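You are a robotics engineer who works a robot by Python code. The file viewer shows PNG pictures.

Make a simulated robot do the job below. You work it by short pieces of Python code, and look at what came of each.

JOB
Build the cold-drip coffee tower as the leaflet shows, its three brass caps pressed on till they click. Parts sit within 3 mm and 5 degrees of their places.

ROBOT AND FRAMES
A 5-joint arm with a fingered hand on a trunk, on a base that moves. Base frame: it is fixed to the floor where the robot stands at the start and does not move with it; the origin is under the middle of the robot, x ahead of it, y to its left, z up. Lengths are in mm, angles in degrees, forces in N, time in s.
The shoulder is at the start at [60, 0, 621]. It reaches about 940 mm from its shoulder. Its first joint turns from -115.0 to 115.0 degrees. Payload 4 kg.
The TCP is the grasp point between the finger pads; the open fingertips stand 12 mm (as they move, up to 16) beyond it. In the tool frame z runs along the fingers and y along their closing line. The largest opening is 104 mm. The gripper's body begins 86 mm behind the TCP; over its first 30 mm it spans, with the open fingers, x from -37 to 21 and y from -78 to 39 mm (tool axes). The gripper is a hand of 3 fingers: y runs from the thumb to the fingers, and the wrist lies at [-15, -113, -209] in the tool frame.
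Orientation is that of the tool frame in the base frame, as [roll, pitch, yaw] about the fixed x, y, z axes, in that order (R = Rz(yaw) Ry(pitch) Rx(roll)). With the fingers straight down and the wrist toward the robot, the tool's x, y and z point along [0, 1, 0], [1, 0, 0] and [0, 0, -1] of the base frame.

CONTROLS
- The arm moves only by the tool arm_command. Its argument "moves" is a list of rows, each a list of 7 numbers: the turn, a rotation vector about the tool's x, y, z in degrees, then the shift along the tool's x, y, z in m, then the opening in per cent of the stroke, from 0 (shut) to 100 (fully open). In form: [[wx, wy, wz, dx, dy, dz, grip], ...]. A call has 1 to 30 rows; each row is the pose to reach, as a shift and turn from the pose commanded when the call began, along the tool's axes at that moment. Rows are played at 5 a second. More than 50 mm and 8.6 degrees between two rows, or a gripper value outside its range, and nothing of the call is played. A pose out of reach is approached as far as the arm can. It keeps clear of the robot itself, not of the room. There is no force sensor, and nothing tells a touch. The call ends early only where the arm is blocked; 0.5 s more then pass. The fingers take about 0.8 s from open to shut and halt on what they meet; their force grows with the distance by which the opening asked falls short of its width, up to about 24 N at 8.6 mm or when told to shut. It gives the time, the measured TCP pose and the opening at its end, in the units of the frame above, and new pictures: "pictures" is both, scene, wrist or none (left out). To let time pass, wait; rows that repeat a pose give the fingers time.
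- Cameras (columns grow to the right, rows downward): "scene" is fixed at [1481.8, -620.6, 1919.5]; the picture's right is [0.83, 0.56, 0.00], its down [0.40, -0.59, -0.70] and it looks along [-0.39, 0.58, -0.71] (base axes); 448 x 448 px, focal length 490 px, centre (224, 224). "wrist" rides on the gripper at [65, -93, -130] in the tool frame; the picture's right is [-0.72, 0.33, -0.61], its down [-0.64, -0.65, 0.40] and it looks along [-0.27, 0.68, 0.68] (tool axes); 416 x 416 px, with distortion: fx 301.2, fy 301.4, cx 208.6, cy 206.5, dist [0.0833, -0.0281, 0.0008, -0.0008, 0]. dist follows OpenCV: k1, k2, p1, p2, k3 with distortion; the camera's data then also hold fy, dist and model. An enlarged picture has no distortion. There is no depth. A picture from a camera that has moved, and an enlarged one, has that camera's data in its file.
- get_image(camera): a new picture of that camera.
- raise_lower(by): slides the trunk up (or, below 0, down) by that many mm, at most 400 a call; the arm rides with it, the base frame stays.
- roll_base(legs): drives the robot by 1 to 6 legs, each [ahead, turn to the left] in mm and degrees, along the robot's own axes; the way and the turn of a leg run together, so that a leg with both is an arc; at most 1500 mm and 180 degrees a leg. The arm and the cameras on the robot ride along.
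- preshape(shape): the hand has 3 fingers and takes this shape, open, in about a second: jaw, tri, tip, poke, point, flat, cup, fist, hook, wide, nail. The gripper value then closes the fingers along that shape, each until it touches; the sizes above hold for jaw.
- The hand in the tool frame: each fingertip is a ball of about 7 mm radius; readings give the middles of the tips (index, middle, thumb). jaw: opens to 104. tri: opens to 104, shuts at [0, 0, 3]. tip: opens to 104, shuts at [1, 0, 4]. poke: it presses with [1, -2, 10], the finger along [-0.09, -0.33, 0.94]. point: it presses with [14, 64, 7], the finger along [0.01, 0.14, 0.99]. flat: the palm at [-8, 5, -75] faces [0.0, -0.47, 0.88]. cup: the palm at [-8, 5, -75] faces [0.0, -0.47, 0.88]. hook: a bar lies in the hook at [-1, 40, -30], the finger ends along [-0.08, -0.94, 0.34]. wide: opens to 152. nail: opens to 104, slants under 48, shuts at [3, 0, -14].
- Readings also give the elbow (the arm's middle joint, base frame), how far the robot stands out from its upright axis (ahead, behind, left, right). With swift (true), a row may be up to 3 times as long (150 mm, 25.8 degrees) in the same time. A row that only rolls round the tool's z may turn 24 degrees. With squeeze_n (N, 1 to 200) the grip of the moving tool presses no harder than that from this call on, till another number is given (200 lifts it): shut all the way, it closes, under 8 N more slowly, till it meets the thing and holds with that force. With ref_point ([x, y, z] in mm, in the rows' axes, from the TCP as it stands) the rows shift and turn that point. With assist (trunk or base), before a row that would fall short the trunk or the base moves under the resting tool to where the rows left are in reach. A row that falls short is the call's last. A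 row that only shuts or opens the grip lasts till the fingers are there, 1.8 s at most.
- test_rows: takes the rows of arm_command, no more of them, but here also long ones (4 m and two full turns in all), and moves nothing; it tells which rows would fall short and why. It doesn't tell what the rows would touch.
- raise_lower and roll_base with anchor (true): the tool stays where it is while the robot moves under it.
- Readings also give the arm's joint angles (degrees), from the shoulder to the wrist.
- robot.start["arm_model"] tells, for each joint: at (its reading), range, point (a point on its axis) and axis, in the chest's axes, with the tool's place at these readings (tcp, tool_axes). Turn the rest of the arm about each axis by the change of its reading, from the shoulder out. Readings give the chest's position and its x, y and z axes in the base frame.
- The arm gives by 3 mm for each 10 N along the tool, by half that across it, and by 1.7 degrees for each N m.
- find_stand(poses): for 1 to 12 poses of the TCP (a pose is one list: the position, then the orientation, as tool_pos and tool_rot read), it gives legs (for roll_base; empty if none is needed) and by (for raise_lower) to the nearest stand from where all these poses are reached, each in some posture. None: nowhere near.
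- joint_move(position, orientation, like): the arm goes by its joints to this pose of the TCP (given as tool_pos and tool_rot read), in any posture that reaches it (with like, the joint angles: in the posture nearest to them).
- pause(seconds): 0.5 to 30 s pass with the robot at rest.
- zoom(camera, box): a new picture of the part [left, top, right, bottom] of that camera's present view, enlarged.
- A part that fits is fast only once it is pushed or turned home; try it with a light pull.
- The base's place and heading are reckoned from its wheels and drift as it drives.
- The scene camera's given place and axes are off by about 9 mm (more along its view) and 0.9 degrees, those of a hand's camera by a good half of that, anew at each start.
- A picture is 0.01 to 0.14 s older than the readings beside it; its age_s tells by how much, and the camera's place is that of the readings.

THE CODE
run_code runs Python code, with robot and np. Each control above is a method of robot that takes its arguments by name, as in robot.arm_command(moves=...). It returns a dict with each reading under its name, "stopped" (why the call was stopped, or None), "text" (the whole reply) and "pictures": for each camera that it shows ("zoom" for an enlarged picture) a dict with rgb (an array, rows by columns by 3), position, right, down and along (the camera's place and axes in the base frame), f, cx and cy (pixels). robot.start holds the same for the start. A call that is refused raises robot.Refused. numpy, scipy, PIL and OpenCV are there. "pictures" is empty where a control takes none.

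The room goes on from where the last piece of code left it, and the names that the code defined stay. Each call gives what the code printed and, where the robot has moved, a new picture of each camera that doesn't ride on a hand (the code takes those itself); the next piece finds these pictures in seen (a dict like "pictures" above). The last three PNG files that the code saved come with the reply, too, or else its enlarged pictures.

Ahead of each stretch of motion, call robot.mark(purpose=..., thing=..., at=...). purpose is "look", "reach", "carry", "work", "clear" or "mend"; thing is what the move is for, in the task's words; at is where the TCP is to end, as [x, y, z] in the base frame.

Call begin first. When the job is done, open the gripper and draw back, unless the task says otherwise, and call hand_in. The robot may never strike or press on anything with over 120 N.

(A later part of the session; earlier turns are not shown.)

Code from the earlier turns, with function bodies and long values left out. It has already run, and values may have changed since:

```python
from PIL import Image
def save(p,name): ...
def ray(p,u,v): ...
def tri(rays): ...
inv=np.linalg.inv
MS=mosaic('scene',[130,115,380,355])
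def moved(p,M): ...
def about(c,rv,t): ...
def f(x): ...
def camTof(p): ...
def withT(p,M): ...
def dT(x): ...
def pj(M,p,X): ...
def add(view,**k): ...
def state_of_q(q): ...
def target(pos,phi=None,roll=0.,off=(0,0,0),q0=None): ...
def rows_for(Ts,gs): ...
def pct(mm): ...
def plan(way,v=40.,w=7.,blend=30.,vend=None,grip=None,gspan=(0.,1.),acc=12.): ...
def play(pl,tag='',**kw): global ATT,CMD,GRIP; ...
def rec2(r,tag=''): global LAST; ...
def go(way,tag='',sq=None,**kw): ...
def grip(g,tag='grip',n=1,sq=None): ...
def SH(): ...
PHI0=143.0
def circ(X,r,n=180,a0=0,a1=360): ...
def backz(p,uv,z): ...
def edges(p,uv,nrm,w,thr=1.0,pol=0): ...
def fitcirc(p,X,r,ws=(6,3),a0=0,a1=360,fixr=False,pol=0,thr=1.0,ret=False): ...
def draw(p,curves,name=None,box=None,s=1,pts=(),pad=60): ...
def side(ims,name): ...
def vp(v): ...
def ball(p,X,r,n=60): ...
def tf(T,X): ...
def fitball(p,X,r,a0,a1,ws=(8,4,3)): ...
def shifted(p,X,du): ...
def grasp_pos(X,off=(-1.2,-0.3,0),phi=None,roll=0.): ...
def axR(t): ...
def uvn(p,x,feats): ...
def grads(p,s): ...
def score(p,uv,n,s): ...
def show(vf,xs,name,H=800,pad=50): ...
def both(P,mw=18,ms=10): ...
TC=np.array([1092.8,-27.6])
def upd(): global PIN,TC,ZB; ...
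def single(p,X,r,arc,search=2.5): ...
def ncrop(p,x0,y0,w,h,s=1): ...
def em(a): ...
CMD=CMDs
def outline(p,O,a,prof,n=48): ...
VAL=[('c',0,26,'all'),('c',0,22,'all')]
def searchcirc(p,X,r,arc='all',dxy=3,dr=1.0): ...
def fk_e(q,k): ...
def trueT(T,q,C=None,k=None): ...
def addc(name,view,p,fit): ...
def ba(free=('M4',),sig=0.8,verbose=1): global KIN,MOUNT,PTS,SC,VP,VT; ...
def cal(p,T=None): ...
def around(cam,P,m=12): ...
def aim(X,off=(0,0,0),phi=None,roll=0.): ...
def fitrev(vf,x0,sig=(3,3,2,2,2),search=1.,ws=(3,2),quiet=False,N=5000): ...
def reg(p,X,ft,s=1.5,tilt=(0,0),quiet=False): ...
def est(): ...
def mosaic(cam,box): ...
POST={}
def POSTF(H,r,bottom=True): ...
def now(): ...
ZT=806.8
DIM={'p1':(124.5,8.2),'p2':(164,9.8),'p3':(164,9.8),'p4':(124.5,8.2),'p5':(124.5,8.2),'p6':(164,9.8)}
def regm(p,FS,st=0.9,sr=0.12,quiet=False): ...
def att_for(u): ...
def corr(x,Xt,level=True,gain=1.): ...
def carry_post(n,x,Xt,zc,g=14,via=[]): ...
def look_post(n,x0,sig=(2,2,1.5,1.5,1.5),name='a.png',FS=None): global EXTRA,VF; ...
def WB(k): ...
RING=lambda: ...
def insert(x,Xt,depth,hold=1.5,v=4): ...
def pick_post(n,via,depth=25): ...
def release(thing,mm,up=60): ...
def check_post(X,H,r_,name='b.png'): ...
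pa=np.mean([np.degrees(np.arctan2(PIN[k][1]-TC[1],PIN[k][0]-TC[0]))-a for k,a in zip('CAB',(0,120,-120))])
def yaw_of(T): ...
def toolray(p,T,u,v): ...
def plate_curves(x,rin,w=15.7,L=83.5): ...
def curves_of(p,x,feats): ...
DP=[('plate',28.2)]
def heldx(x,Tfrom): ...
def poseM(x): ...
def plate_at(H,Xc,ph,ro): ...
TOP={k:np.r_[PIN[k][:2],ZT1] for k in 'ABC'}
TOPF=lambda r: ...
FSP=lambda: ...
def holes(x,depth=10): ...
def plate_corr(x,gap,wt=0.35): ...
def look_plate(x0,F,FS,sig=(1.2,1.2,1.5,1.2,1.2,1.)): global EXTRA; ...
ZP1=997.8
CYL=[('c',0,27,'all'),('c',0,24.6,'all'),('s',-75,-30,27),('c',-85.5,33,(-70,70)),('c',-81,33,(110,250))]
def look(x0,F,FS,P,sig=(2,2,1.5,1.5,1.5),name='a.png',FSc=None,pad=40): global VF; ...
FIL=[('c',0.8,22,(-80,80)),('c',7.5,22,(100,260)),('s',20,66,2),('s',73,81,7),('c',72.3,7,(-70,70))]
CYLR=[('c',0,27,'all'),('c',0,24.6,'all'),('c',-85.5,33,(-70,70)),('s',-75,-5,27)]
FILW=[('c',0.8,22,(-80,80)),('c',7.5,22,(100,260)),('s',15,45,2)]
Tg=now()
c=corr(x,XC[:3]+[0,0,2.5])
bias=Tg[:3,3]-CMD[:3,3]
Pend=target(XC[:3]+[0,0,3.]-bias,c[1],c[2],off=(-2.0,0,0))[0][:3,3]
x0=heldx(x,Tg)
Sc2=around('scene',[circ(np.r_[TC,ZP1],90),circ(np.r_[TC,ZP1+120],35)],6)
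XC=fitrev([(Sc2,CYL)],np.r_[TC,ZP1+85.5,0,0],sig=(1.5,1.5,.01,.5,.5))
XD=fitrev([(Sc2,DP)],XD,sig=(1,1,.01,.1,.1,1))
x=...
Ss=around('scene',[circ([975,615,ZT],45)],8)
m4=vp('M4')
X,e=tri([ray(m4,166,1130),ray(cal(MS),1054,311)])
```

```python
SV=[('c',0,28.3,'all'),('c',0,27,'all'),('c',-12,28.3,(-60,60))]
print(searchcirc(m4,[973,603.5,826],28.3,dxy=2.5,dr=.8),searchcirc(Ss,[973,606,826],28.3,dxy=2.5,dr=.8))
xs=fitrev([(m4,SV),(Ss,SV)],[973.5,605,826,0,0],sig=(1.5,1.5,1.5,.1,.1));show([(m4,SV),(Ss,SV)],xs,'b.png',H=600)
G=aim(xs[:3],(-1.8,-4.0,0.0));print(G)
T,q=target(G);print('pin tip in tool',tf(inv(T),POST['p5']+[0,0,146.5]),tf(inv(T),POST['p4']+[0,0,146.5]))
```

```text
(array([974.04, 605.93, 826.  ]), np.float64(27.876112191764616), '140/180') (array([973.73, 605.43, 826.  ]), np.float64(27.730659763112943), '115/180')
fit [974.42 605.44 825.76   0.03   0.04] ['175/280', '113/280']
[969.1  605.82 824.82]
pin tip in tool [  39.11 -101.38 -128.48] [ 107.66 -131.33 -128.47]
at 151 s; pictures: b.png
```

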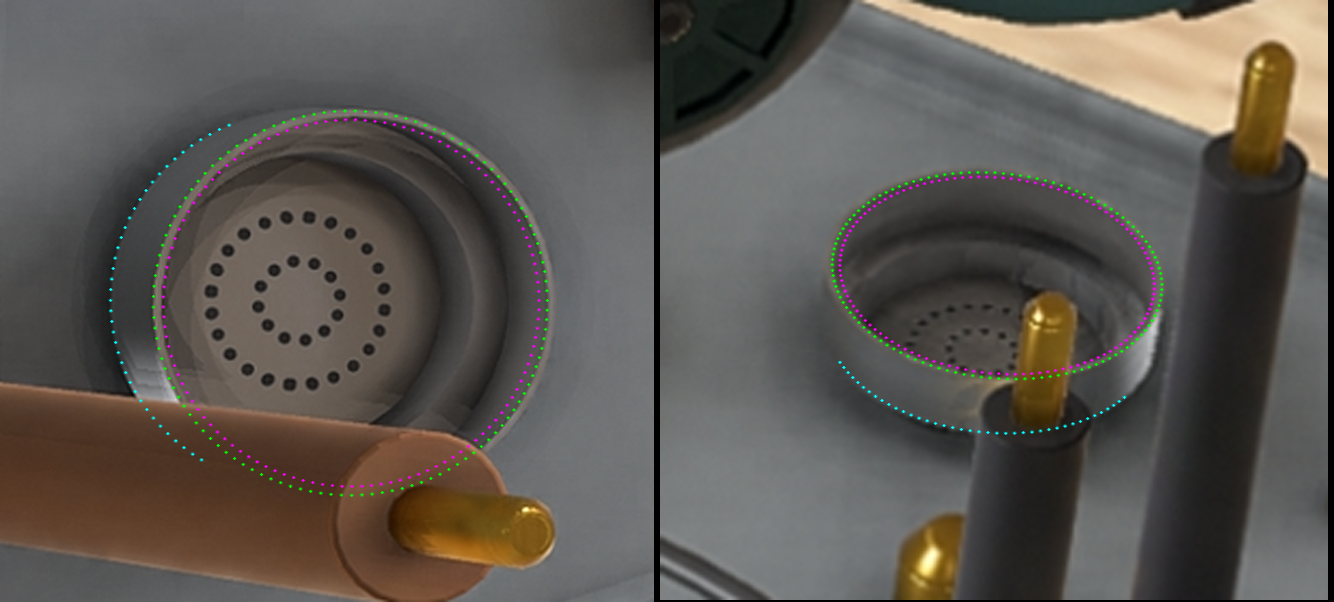

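```python
SV=[('c',0,29,'all'),('c',0,27.7,'all'),('c',-12,29,(-60,60))]
xs=fitrev([(m4,SV),(Ss,SV)],xs,sig=(1,1,1,.1,.1))
G=aim(xs[:3],(-1.8,-4.0,0.0))
robot.mark(purpose='reach',thing='sieve',at=list(G))
go([CMD[:3,3]+[0,0,14],([1000,250,1100],PHI0,0.),[G[0],G[1],1010],G+[0,0,22]],'to sieve',v=44,blend=[10,100,60],grip=pct(80),gspan=(.15,.6),vend=4)
A=around('scene',[circ(xs[:3],50),tf(now(),[[0,-113,-230],[90,-110,-150]]),circ(POST['p4'],10)],8);save(A,'b.png');Image.fromarray(A['rgb']).resize((A['rgb'].shape[1]*2,A['rgb'].shape[0]*2),Image.LANCZOS).save('b.png')
x=look(xs,SV,None,[circ(xs[:3],45)],sig=(1.5,1.5,1,.1,.1))
```

```text
fit [973.71 605.95 825.58   0.04   0.06] ['220/280', '136/280']
to sieve t 155.4 cmd [968.39 606.33 846.63] err [ 0.01 -0.23 -0.23] rerr [-0.03 -0.1   0.12] gap 80.9 q [ 44.6  21.4 122.9  -1.2   0. ] chest [1501.6, 454.4, 1019.0] 
fit [974.35 605.19 825.82   0.01   0.03] ['154/280', '103/280']
in tool [-1.38 -4.78 21.14]
at 155 s; pictures: scene, b.png, a.png
```

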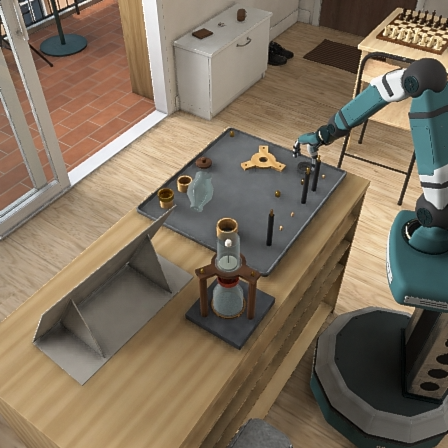

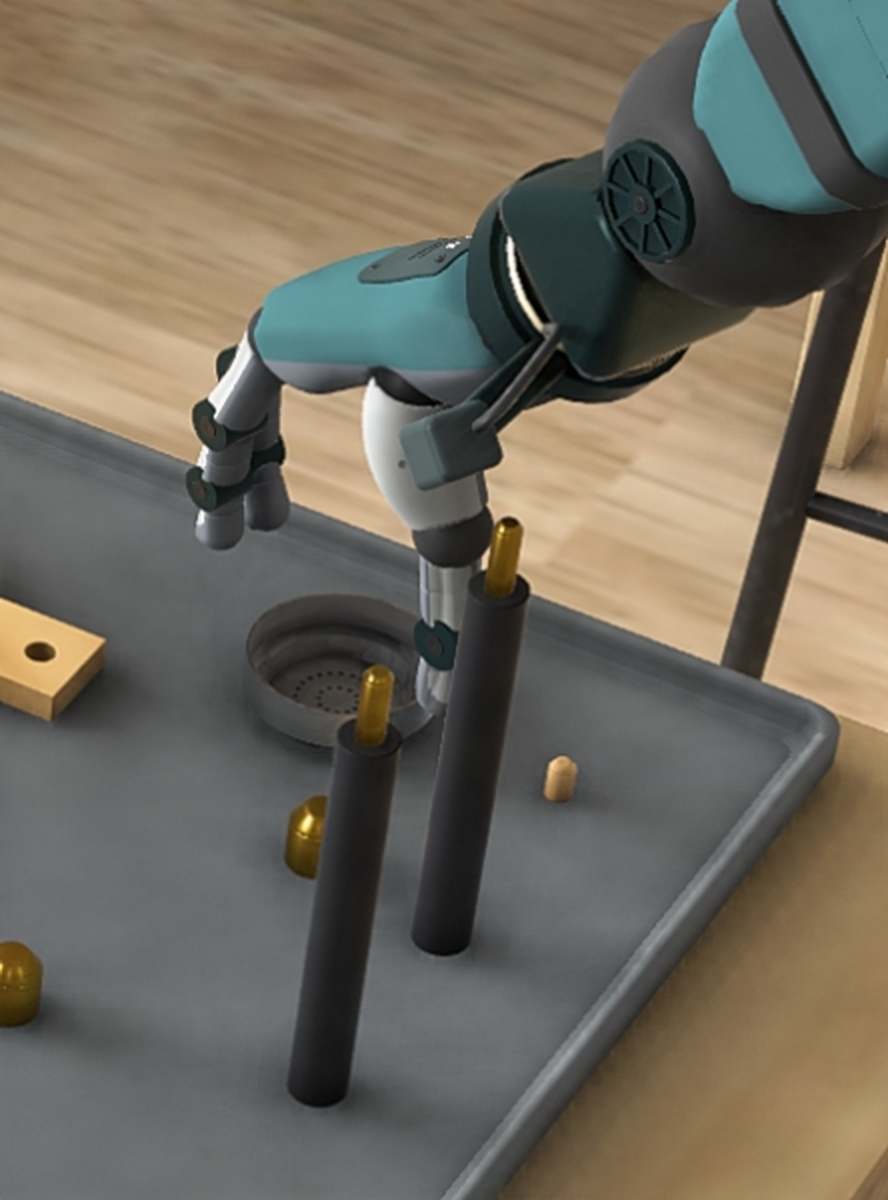

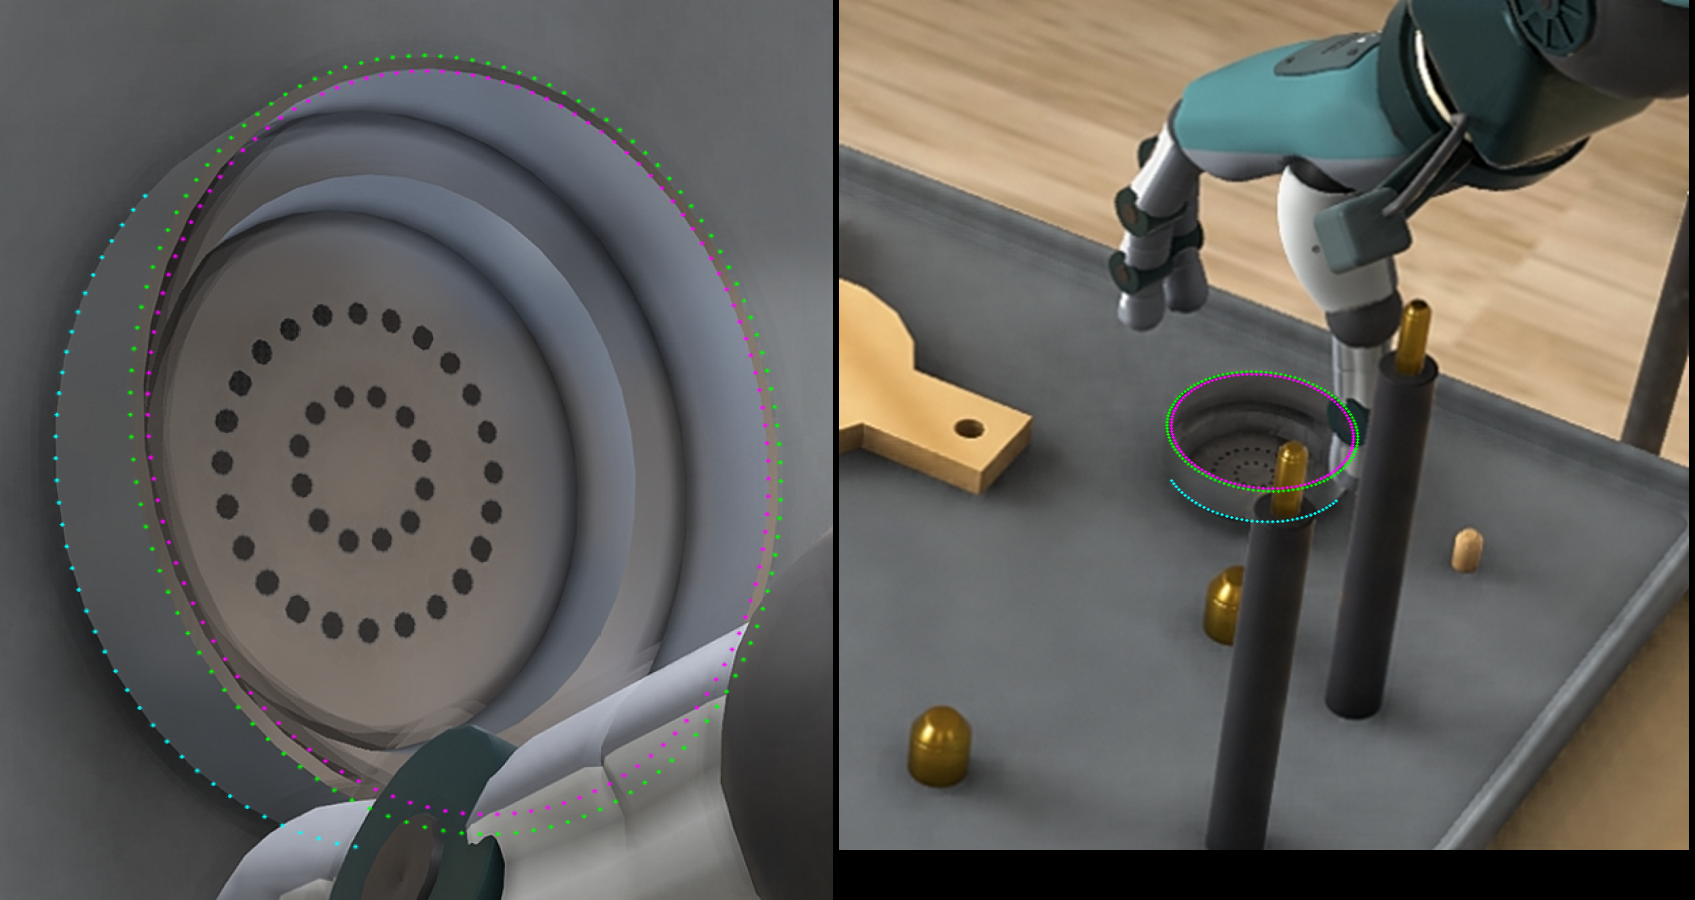

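```python
import inspect
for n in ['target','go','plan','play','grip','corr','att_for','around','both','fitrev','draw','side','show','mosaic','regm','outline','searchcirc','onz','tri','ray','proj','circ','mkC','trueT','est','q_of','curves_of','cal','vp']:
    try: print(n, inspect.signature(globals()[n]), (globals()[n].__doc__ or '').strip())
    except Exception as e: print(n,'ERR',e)
print(x, G if 'G' in globals() else None)
print('SV',SV);print('CYLR',CYLR);print('CYL',CYL);print('VAL',VAL);print('FIL',FIL)
print({k:np.round(v,1) for k,v in PTS.items()})
print(POST,TOP,DIM)
print(LAST.keys())
print(LAST['text'])
xs=look(x,SV,None,[circ(x[:3],45),circ(x[:3]-[0,0,20],45)],sig=(1.5,1.5,.5,.3,.3))
print(xs)
```

```text
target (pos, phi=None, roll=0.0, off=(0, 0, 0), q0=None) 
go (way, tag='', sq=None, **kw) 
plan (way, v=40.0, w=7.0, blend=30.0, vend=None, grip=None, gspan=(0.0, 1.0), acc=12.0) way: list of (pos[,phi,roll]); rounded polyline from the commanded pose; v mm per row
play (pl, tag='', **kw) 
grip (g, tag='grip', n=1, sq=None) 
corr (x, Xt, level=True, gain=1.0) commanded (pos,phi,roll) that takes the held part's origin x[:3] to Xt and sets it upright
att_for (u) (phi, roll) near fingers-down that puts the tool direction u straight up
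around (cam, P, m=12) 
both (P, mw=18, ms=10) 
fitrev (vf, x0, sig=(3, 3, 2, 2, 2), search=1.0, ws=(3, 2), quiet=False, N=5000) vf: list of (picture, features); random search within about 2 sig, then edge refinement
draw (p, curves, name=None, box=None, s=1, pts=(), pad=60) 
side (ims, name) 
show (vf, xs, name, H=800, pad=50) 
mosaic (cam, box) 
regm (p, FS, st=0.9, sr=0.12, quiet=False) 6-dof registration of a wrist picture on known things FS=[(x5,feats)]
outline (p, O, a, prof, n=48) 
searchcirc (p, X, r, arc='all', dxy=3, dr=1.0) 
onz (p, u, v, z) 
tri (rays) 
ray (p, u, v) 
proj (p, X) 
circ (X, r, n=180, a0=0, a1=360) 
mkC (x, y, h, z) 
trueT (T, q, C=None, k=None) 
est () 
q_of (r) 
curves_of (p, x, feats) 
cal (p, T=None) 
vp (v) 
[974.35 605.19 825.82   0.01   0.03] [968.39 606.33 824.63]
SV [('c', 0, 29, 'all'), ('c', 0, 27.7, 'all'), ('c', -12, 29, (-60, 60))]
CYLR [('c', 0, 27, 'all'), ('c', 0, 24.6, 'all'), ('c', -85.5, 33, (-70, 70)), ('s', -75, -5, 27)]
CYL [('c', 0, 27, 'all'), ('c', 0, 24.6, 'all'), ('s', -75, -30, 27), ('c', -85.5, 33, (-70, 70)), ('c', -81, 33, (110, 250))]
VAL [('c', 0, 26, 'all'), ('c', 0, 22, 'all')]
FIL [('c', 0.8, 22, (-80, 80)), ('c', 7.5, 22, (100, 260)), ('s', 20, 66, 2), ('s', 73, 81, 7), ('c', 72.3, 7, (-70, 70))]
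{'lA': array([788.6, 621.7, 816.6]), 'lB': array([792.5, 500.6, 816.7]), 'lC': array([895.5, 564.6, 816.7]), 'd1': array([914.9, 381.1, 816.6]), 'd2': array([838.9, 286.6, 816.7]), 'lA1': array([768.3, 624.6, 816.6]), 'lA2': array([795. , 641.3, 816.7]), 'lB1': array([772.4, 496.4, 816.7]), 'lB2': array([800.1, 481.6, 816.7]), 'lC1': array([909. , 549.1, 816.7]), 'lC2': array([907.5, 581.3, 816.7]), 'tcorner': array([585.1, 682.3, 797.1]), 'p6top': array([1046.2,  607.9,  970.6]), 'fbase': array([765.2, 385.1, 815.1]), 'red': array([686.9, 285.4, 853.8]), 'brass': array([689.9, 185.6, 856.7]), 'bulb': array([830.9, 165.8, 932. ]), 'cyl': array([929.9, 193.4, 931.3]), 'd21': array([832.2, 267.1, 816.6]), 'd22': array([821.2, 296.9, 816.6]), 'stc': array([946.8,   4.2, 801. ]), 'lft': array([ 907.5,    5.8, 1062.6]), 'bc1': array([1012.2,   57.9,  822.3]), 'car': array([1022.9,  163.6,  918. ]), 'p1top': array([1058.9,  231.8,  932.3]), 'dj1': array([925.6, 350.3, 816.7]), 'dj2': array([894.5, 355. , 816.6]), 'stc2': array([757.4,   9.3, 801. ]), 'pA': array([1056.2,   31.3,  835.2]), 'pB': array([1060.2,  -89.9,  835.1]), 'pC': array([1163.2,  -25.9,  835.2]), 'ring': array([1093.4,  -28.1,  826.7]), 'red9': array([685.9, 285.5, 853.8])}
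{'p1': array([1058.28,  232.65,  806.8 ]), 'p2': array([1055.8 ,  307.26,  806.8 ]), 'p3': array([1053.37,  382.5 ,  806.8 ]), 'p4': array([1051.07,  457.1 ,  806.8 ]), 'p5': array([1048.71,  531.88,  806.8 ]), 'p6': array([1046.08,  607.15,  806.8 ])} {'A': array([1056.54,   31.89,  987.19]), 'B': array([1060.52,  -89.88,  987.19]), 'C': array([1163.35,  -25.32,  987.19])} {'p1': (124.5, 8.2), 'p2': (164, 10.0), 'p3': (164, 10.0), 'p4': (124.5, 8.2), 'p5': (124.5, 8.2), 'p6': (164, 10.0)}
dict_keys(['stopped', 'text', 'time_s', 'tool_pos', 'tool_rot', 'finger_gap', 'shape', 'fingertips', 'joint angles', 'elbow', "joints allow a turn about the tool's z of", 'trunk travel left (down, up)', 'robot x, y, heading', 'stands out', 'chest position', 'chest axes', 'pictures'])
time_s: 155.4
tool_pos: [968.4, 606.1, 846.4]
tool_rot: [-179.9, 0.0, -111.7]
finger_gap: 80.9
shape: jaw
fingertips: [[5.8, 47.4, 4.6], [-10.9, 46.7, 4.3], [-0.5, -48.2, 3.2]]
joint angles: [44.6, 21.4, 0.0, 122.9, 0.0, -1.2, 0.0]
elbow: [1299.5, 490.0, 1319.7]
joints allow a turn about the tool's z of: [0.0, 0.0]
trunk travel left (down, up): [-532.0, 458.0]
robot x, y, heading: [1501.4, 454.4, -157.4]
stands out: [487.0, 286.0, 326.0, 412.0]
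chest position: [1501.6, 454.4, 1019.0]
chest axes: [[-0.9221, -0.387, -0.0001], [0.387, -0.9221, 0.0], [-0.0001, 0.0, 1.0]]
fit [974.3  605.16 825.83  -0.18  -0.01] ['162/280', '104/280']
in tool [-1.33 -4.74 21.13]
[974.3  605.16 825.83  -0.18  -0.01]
at 155 s; pictures: a.png
```

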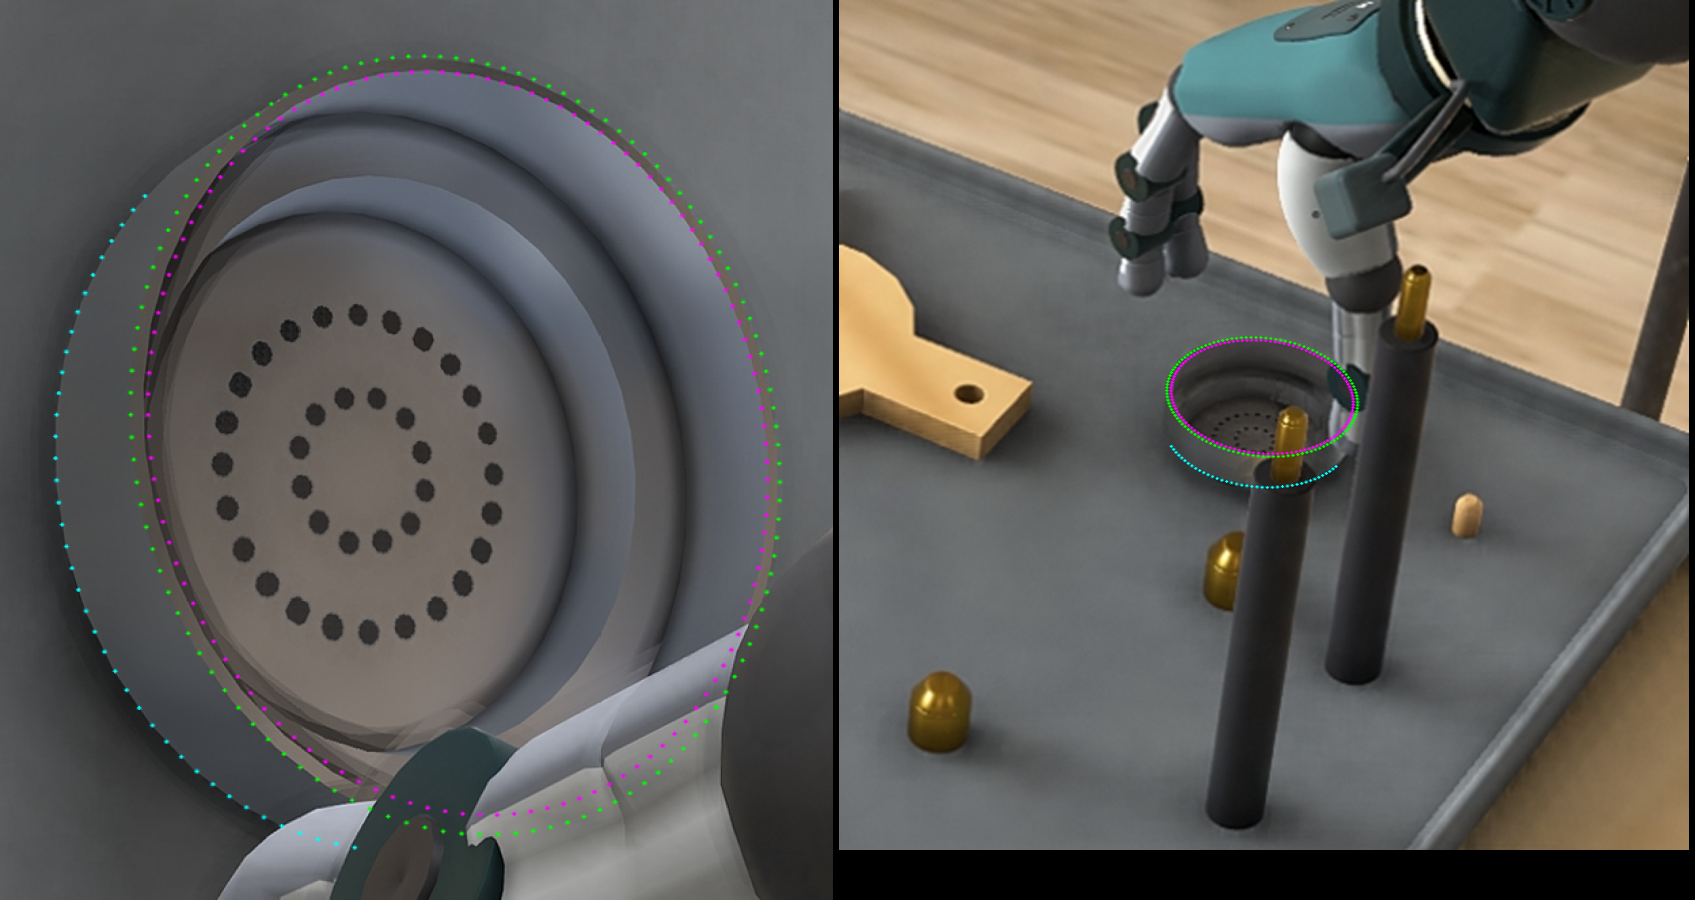

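```python
P=CMD[:3,3].copy()
r=go([P+[0.3,-0.3,-21.3]],'down',v=12,vend=4)
print(LAST['tool_pos'],tf(inv(now()),xs[:3]))
r=grip(0,sq=10)
print(LAST['fingertips'],LAST['finger_gap'])
x=look(xs,SV,None,[circ(xs[:3],45),circ(xs[:3]-[0,0,20],45)],sig=(1.5,1.5,.7,1,1))
Tg=now()
```

```text
down t 156.4 cmd [968.69 606.03 825.33] err [ 0.31  0.47 -0.03] rerr [-0.03 -0.1   0.11] gap 80.9 q [ 44.5  24.2 123.3  -4.5   0.1] chest [1501.6, 454.4, 1019.0] 
[969.0, 606.5, 825.3] [-1.52 -4.47  0.21]
grip t 158.1 cmd [968.69 606.03 825.33] err [0.31 0.47 0.07] rerr [-0.03 -0.1   0.11] gap 51.3 q [ 44.5  24.2 123.3  -4.4   0.1] chest [1501.6, 454.4, 1019.0] 
tips [[6.8, 31.6, 4.2], [-10.5, 32.2, 4.1], [0.1, -35.1, 3.2]]
[[6.8, 31.6, 4.2], [-10.5, 32.2, 4.1], [0.1, -35.1, 3.2]] 51.3
fit [970.3  606.84 825.84  -0.38  -0.04] ['145/280', '109/280']
in tool [-1.58  0.03  0.14]
at 158 s; pictures: scene, a.png
```

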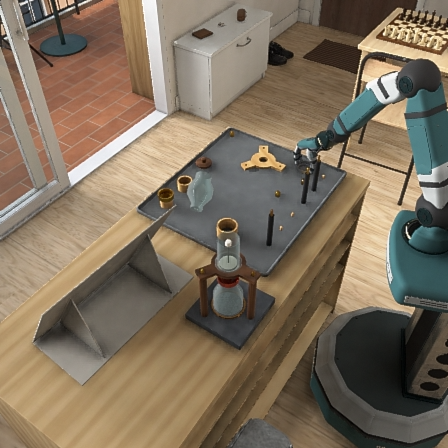

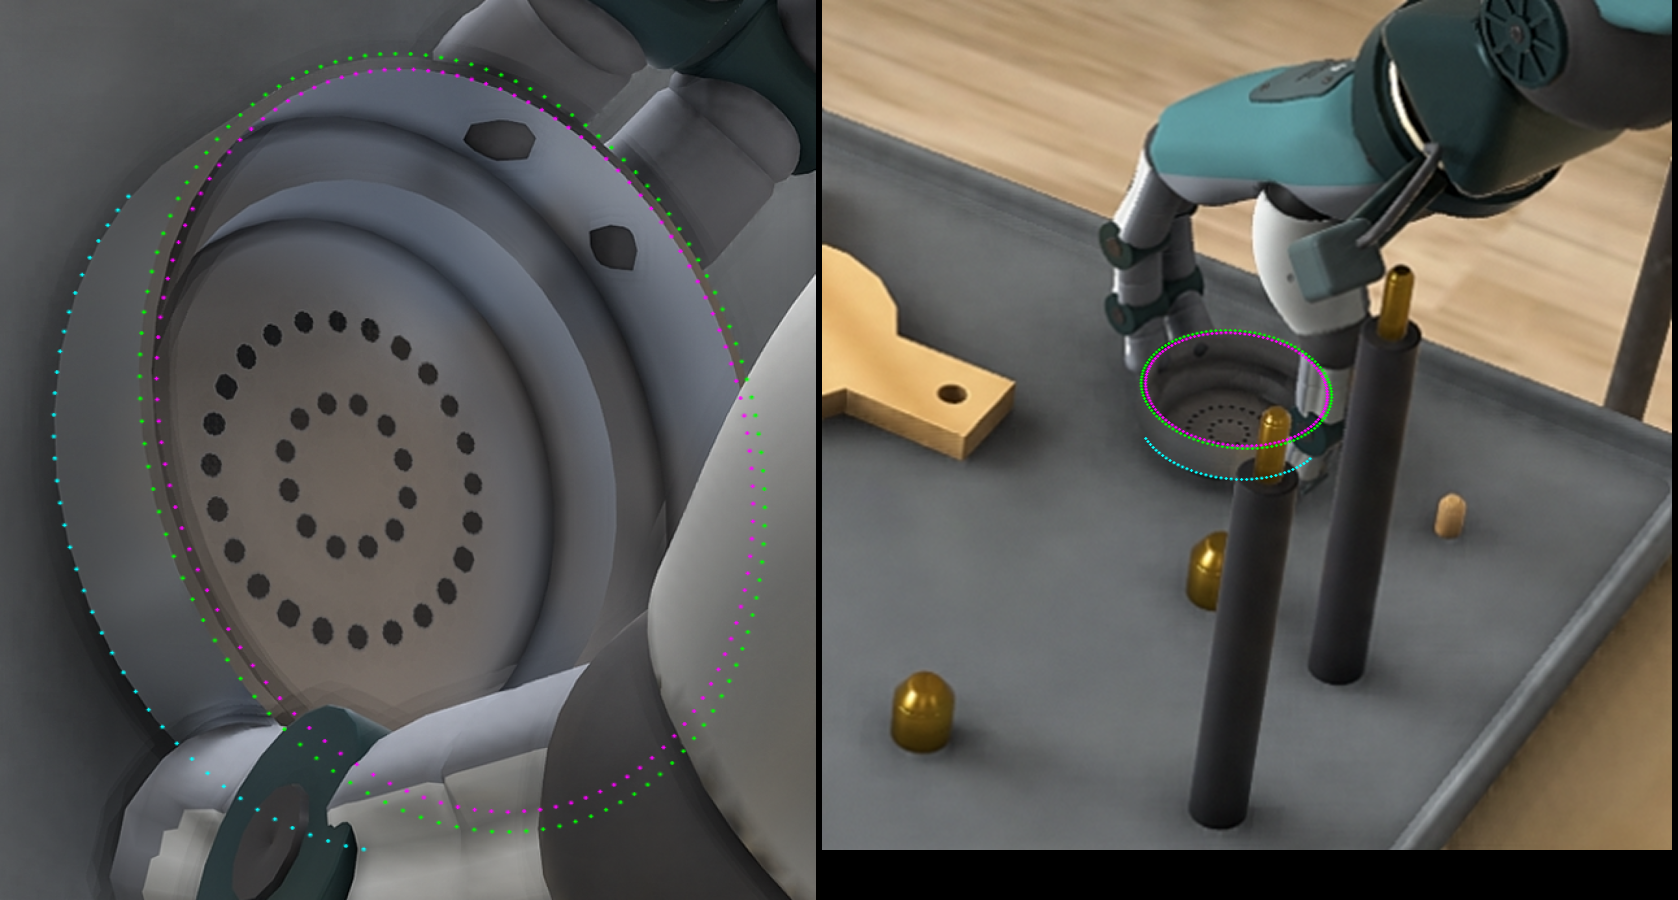

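```python
XS=np.array([XC[0],XC[1],XC[2]+12])
off=tf(inv(now()),x[:3]);P0=CMD[:3,3].copy();P=aim(XS+[0,0,7+13],off)
way=[[P0[0],P0[1],1040],[1010,300,1120],[P[0],P[1],1165],P]
pl=plan(way,v=42,blend=[70,100,35],vend=5)
print(type(pl),len(pl))
try:
    print([ (np.round(T[:3,3]).tolist()) for T in pl[0]] )
except Exception as e:
    print(pl[:2])
```

```text
<class 'tuple'> 4
[[969.0, 606.0, 838.0], [969.0, 606.0, 863.0], [969.0, 606.0, 900.0], [969.0, 606.0, 942.0], [969.0, 605.0, 983.0], [971.0, 592.0, 1022.0], [975.0, 561.0, 1049.0], [980.0, 522.0, 1062.0], [985.0, 482.0, 1072.0], [991.0, 442.0, 1083.0], [996.0, 402.0, 1093.0], [1002.0, 362.0, 1103.0], [1009.0, 322.0, 1112.0], [1017.0, 282.0, 1120.0], [1025.0, 242.0, 1127.0], [1035.0, 202.0, 1133.0], [1045.0, 162.0, 1139.0], [1055.0, 122.0, 1144.0], [1066.0, 81.0, 1150.0], [1076.0, 41.0, 1155.0], [1086.0, 1.0, 1161.0], [1093.0, -27.0, 1148.0], [1094.0, -31.0, 1126.0], [1094.0, -31.0, 1115.0]]
at 158 s; pictures: none, as the robot has not moved
```

```python
robot.mark(purpose='carry',thing='sieve',at=list(P-[0,0,20]))
r=go(way,'carry sieve',v=42,blend=[70,100,35],vend=5)
print(LAST['fingertips'])
x0=heldx(x,Tg)
x=look(x0,SV,[(np.r_[XC[:3],0,0],CYLR)]+FSP(),[circ(x0[:3],45),circ(XC[:3]-[0,0,90],80)],sig=(1.5,1.5,1.5,1.5,1.5))
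print(x,XS-x[:3])
```

```text
carry sieve t 163.3 cmd [1094.17  -30.66 1115.08] err [-0.27  1.56 -0.48] rerr [ 0.23 -0.04  0.13] gap 48.6 q [-28.3  12.7  86.1  44.3  -0.2] chest [1501.7, 454.2, 1019.0] 
[[6.8, 31.6, 4.2], [-11.7, 30.5, 4.1], [0.1, -33.8, 2.7]]
  regm [ 0.05  0.11  0.03 -0.04  0.79 -1.37] 378/838
fit [1093.58  -27.31 1115.59    0.2     0.56] ['139/280', '134/280']
in tool [-1.74 -0.32 -0.38]
[1093.58  -27.31 1115.59    0.2     0.56] [  0.34  -1.4  -20.29]
at 163 s; pictures: scene, a.png
```

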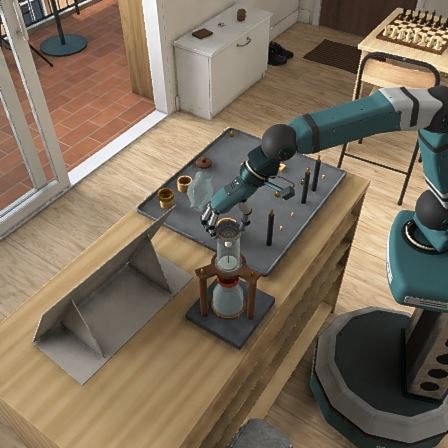

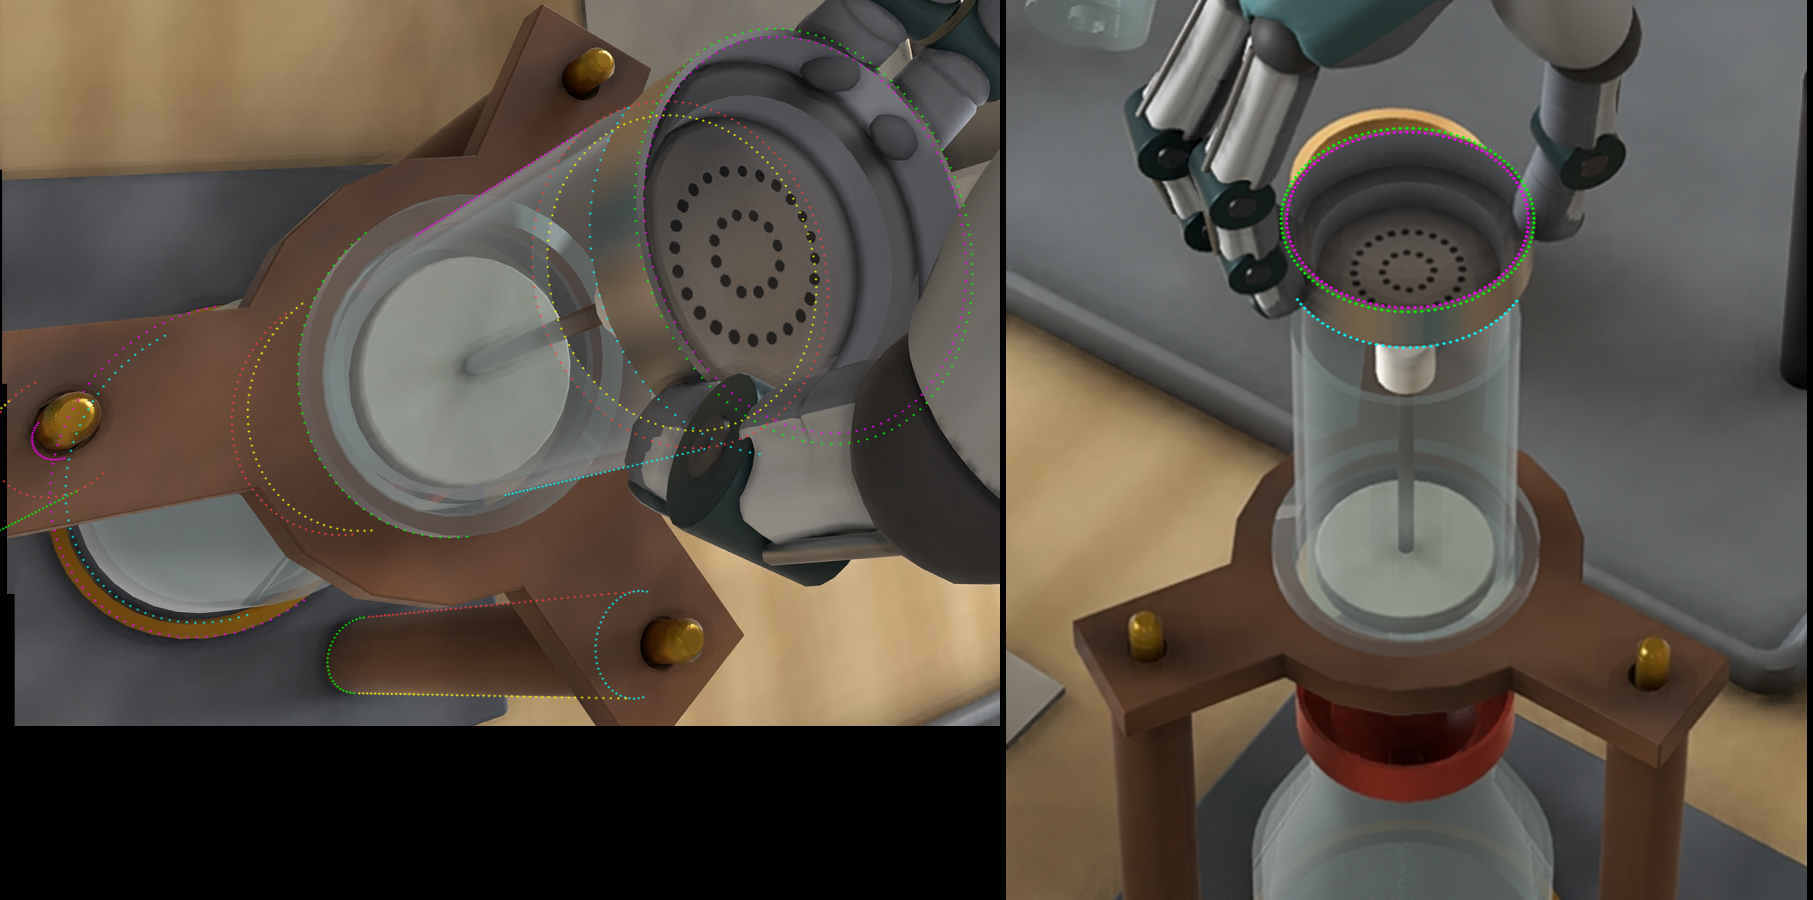

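```python
T1=now();c=corr(x,XS+[0,0,10],level=False);print(c)
r=go([c],'lower',v=8,vend=4)
x0=heldx(x,T1)
x=look(x0,SV,[(np.r_[XC[:3],0,0],CYLR)]+FSP(),[circ(x0[:3],45),circ(XC[:3]-[0,0,90],80)],sig=(1,1,1,1,1))
print(x,XS-x[:3])
```

```text
(array([1094.51,  -32.05, 1104.79]), np.float64(143.0), np.float64(0.0))
lower t 164.1 cmd [1094.51  -32.05 1104.79] err [ 0.19  0.85 -0.89] rerr [ 0.09 -0.06  0.02] gap 48.6 q [-28.5  13.   87.3  42.7   0. ] chest [1501.6, 454.2, 1019.0] 
  regm [ 0.06  0.13  0.05 -0.04  0.28 -2.14] 338/861
fit [1094.68  -29.71 1106.1    -0.13    0.33] ['150/280', '148/280']
in tool [-1.25 -0.37 -1.03]
[1094.68  -29.71 1106.1    -0.13    0.33] [ -0.76   1.   -10.8 ]
at 164 s; pictures: scene, a.png
```

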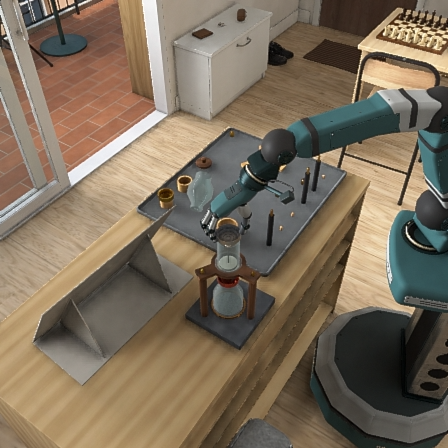

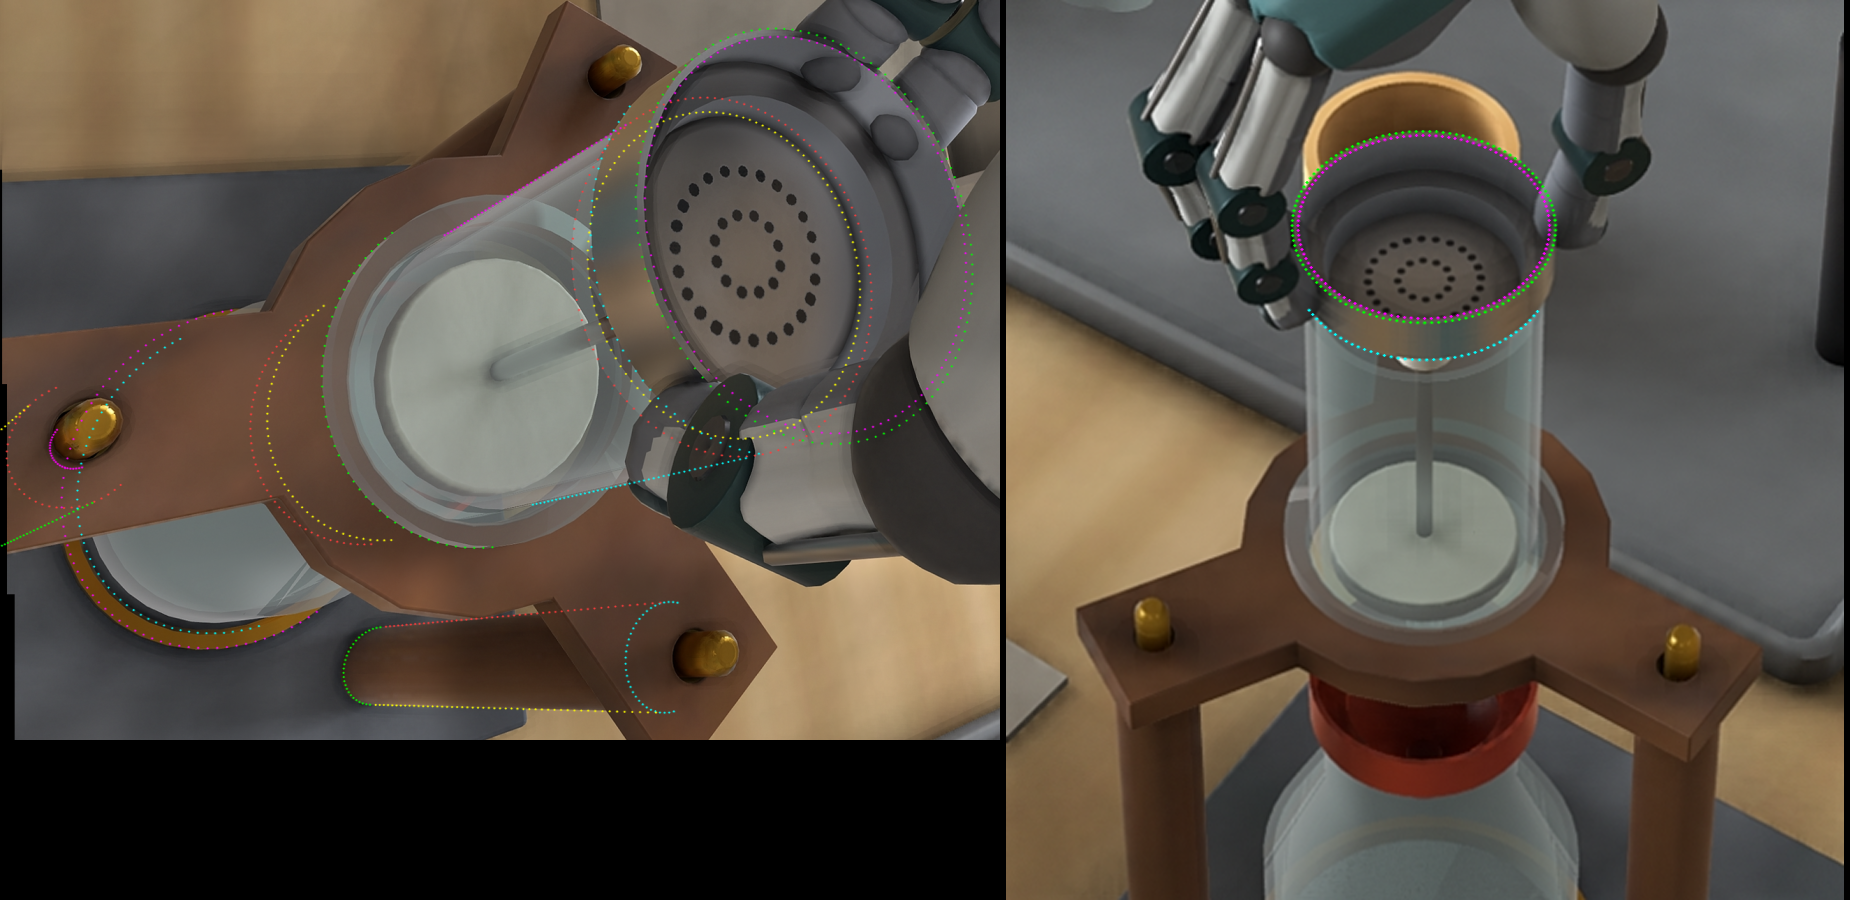

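```python
T1=now();P0=CMD[:3,3].copy();d=XS-x[:3]
r=go([P0+[d[0]*.7,d[1]*.7,-2],P0+[d[0]*.7,d[1]*.7,d[2]+0.3]],'insert',v=4,blend=.5,vend=3,acc=3)
print(LAST['fingertips'])
x0=heldx(x,T1)
x=look(x0,SV,[(np.r_[XC[:3],0,0],CYLR)]+FSP(),[circ(x0[:3],45),circ(XC[:3]-[0,0,90],80)],sig=(1,1,1,1,1))
print(x,XS-x[:3])
```

```text
insert t 165.0 cmd [1093.98  -31.35 1094.29] err [-0.68 -0.25 -0.59] rerr [ 0.09 -0.06  0.01] gap 48.6 q [-28.4  13.1  88.9  41.   -0.1] chest [1501.6, 454.2, 1019.0] 
[[6.8, 31.6, 4.2], [-11.7, 30.5, 4.1], [0.1, -33.8, 2.7]]
  regm [-0.03  0.16 -0.02 -1.78  1.06 -0.17] 289/868
fit [1094.74  -28.58 1094.8     0.2    -0.9 ] ['114/280', '108/280']
in tool [-0.97 -1.5  -0.21]
[1094.74  -28.58 1094.8     0.2    -0.9 ] [-0.82 -0.13  0.5 ]
at 165 s; pictures: scene, a.png
```

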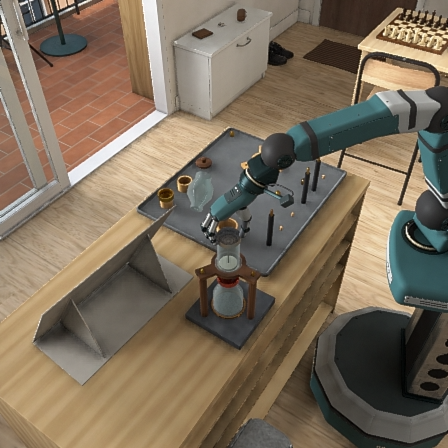

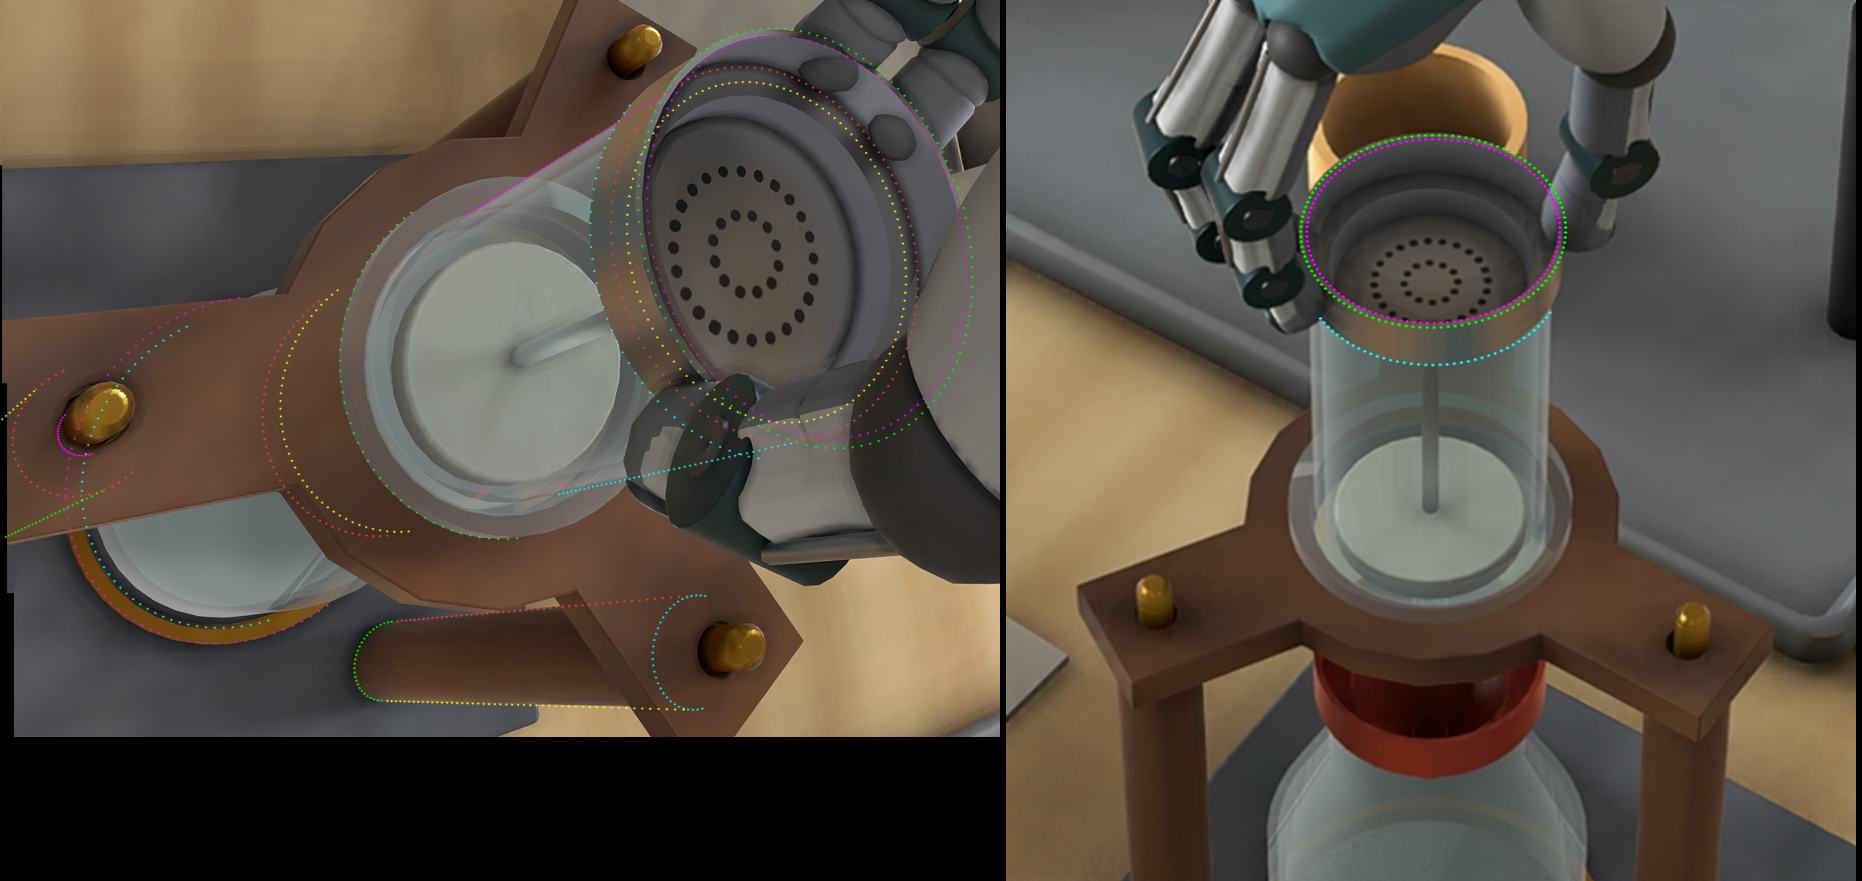

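```python
release('sieve',76,up=45)
print(LAST['fingertips'])
x=look(x,SV,[(np.r_[XC[:3],0,0],CYLR)]+FSP(),[circ(x0[:3],45),circ(XC[:3]-[0,0,90],80)],sig=(1,1,1,1,1),name='b.png')
print(x,XS-x[:3]);XSV=x.copy()
def pick_post(n,via,depth=14,za=1010):
    H,r_=DIM[n];G=aim(POST[n]+[0,0,H-depth],(-0.7,-0.8,0))
    robot.mark(purpose='reach',thing='black post',at=list(G))
    go(via+[(G+[0,0,za-G[2]],PHI0,0.),G],'to '+n,v=42,blend=[25]+[60]*(len(via)-1)+[35],grip=pct(42),gspan=(.3,.7),vend=5)
    return look_post(n,np.r_[POST[n],0,0],sig=(1.5,1.5,.3,.3,.3))
```

```text
open t 166.2 cmd [1093.98  -31.35 1094.29] err [-0.48 -0.35 -0.59] rerr [ 0.09 -0.06  0.01] gap 78.4 q [-28.4  13.1  88.9  41.   -0.1] chest [1501.7, 454.2, 1019.0] 
tips [[5.5, 45.1, 4.1], [-10.8, 46.0, 2.9], [-0.6, -46.4, 3.3]]
[[5.5, 45.1, 4.1], [-10.8, 46.0, 2.9], [-0.6, -46.4, 3.3]]
  regm [ 0.02  0.16  0.   -1.67  1.16 -0.68] 328/869
fit [1094.8   -28.4  1094.64    0.2    -0.58] ['128/280', '108/280']
in tool [-1.1  -1.66 -0.05]
[1094.8   -28.4  1094.64    0.2    -0.58] [-0.89 -0.31  0.66]
at 166 s; pictures: scene, b.png
```

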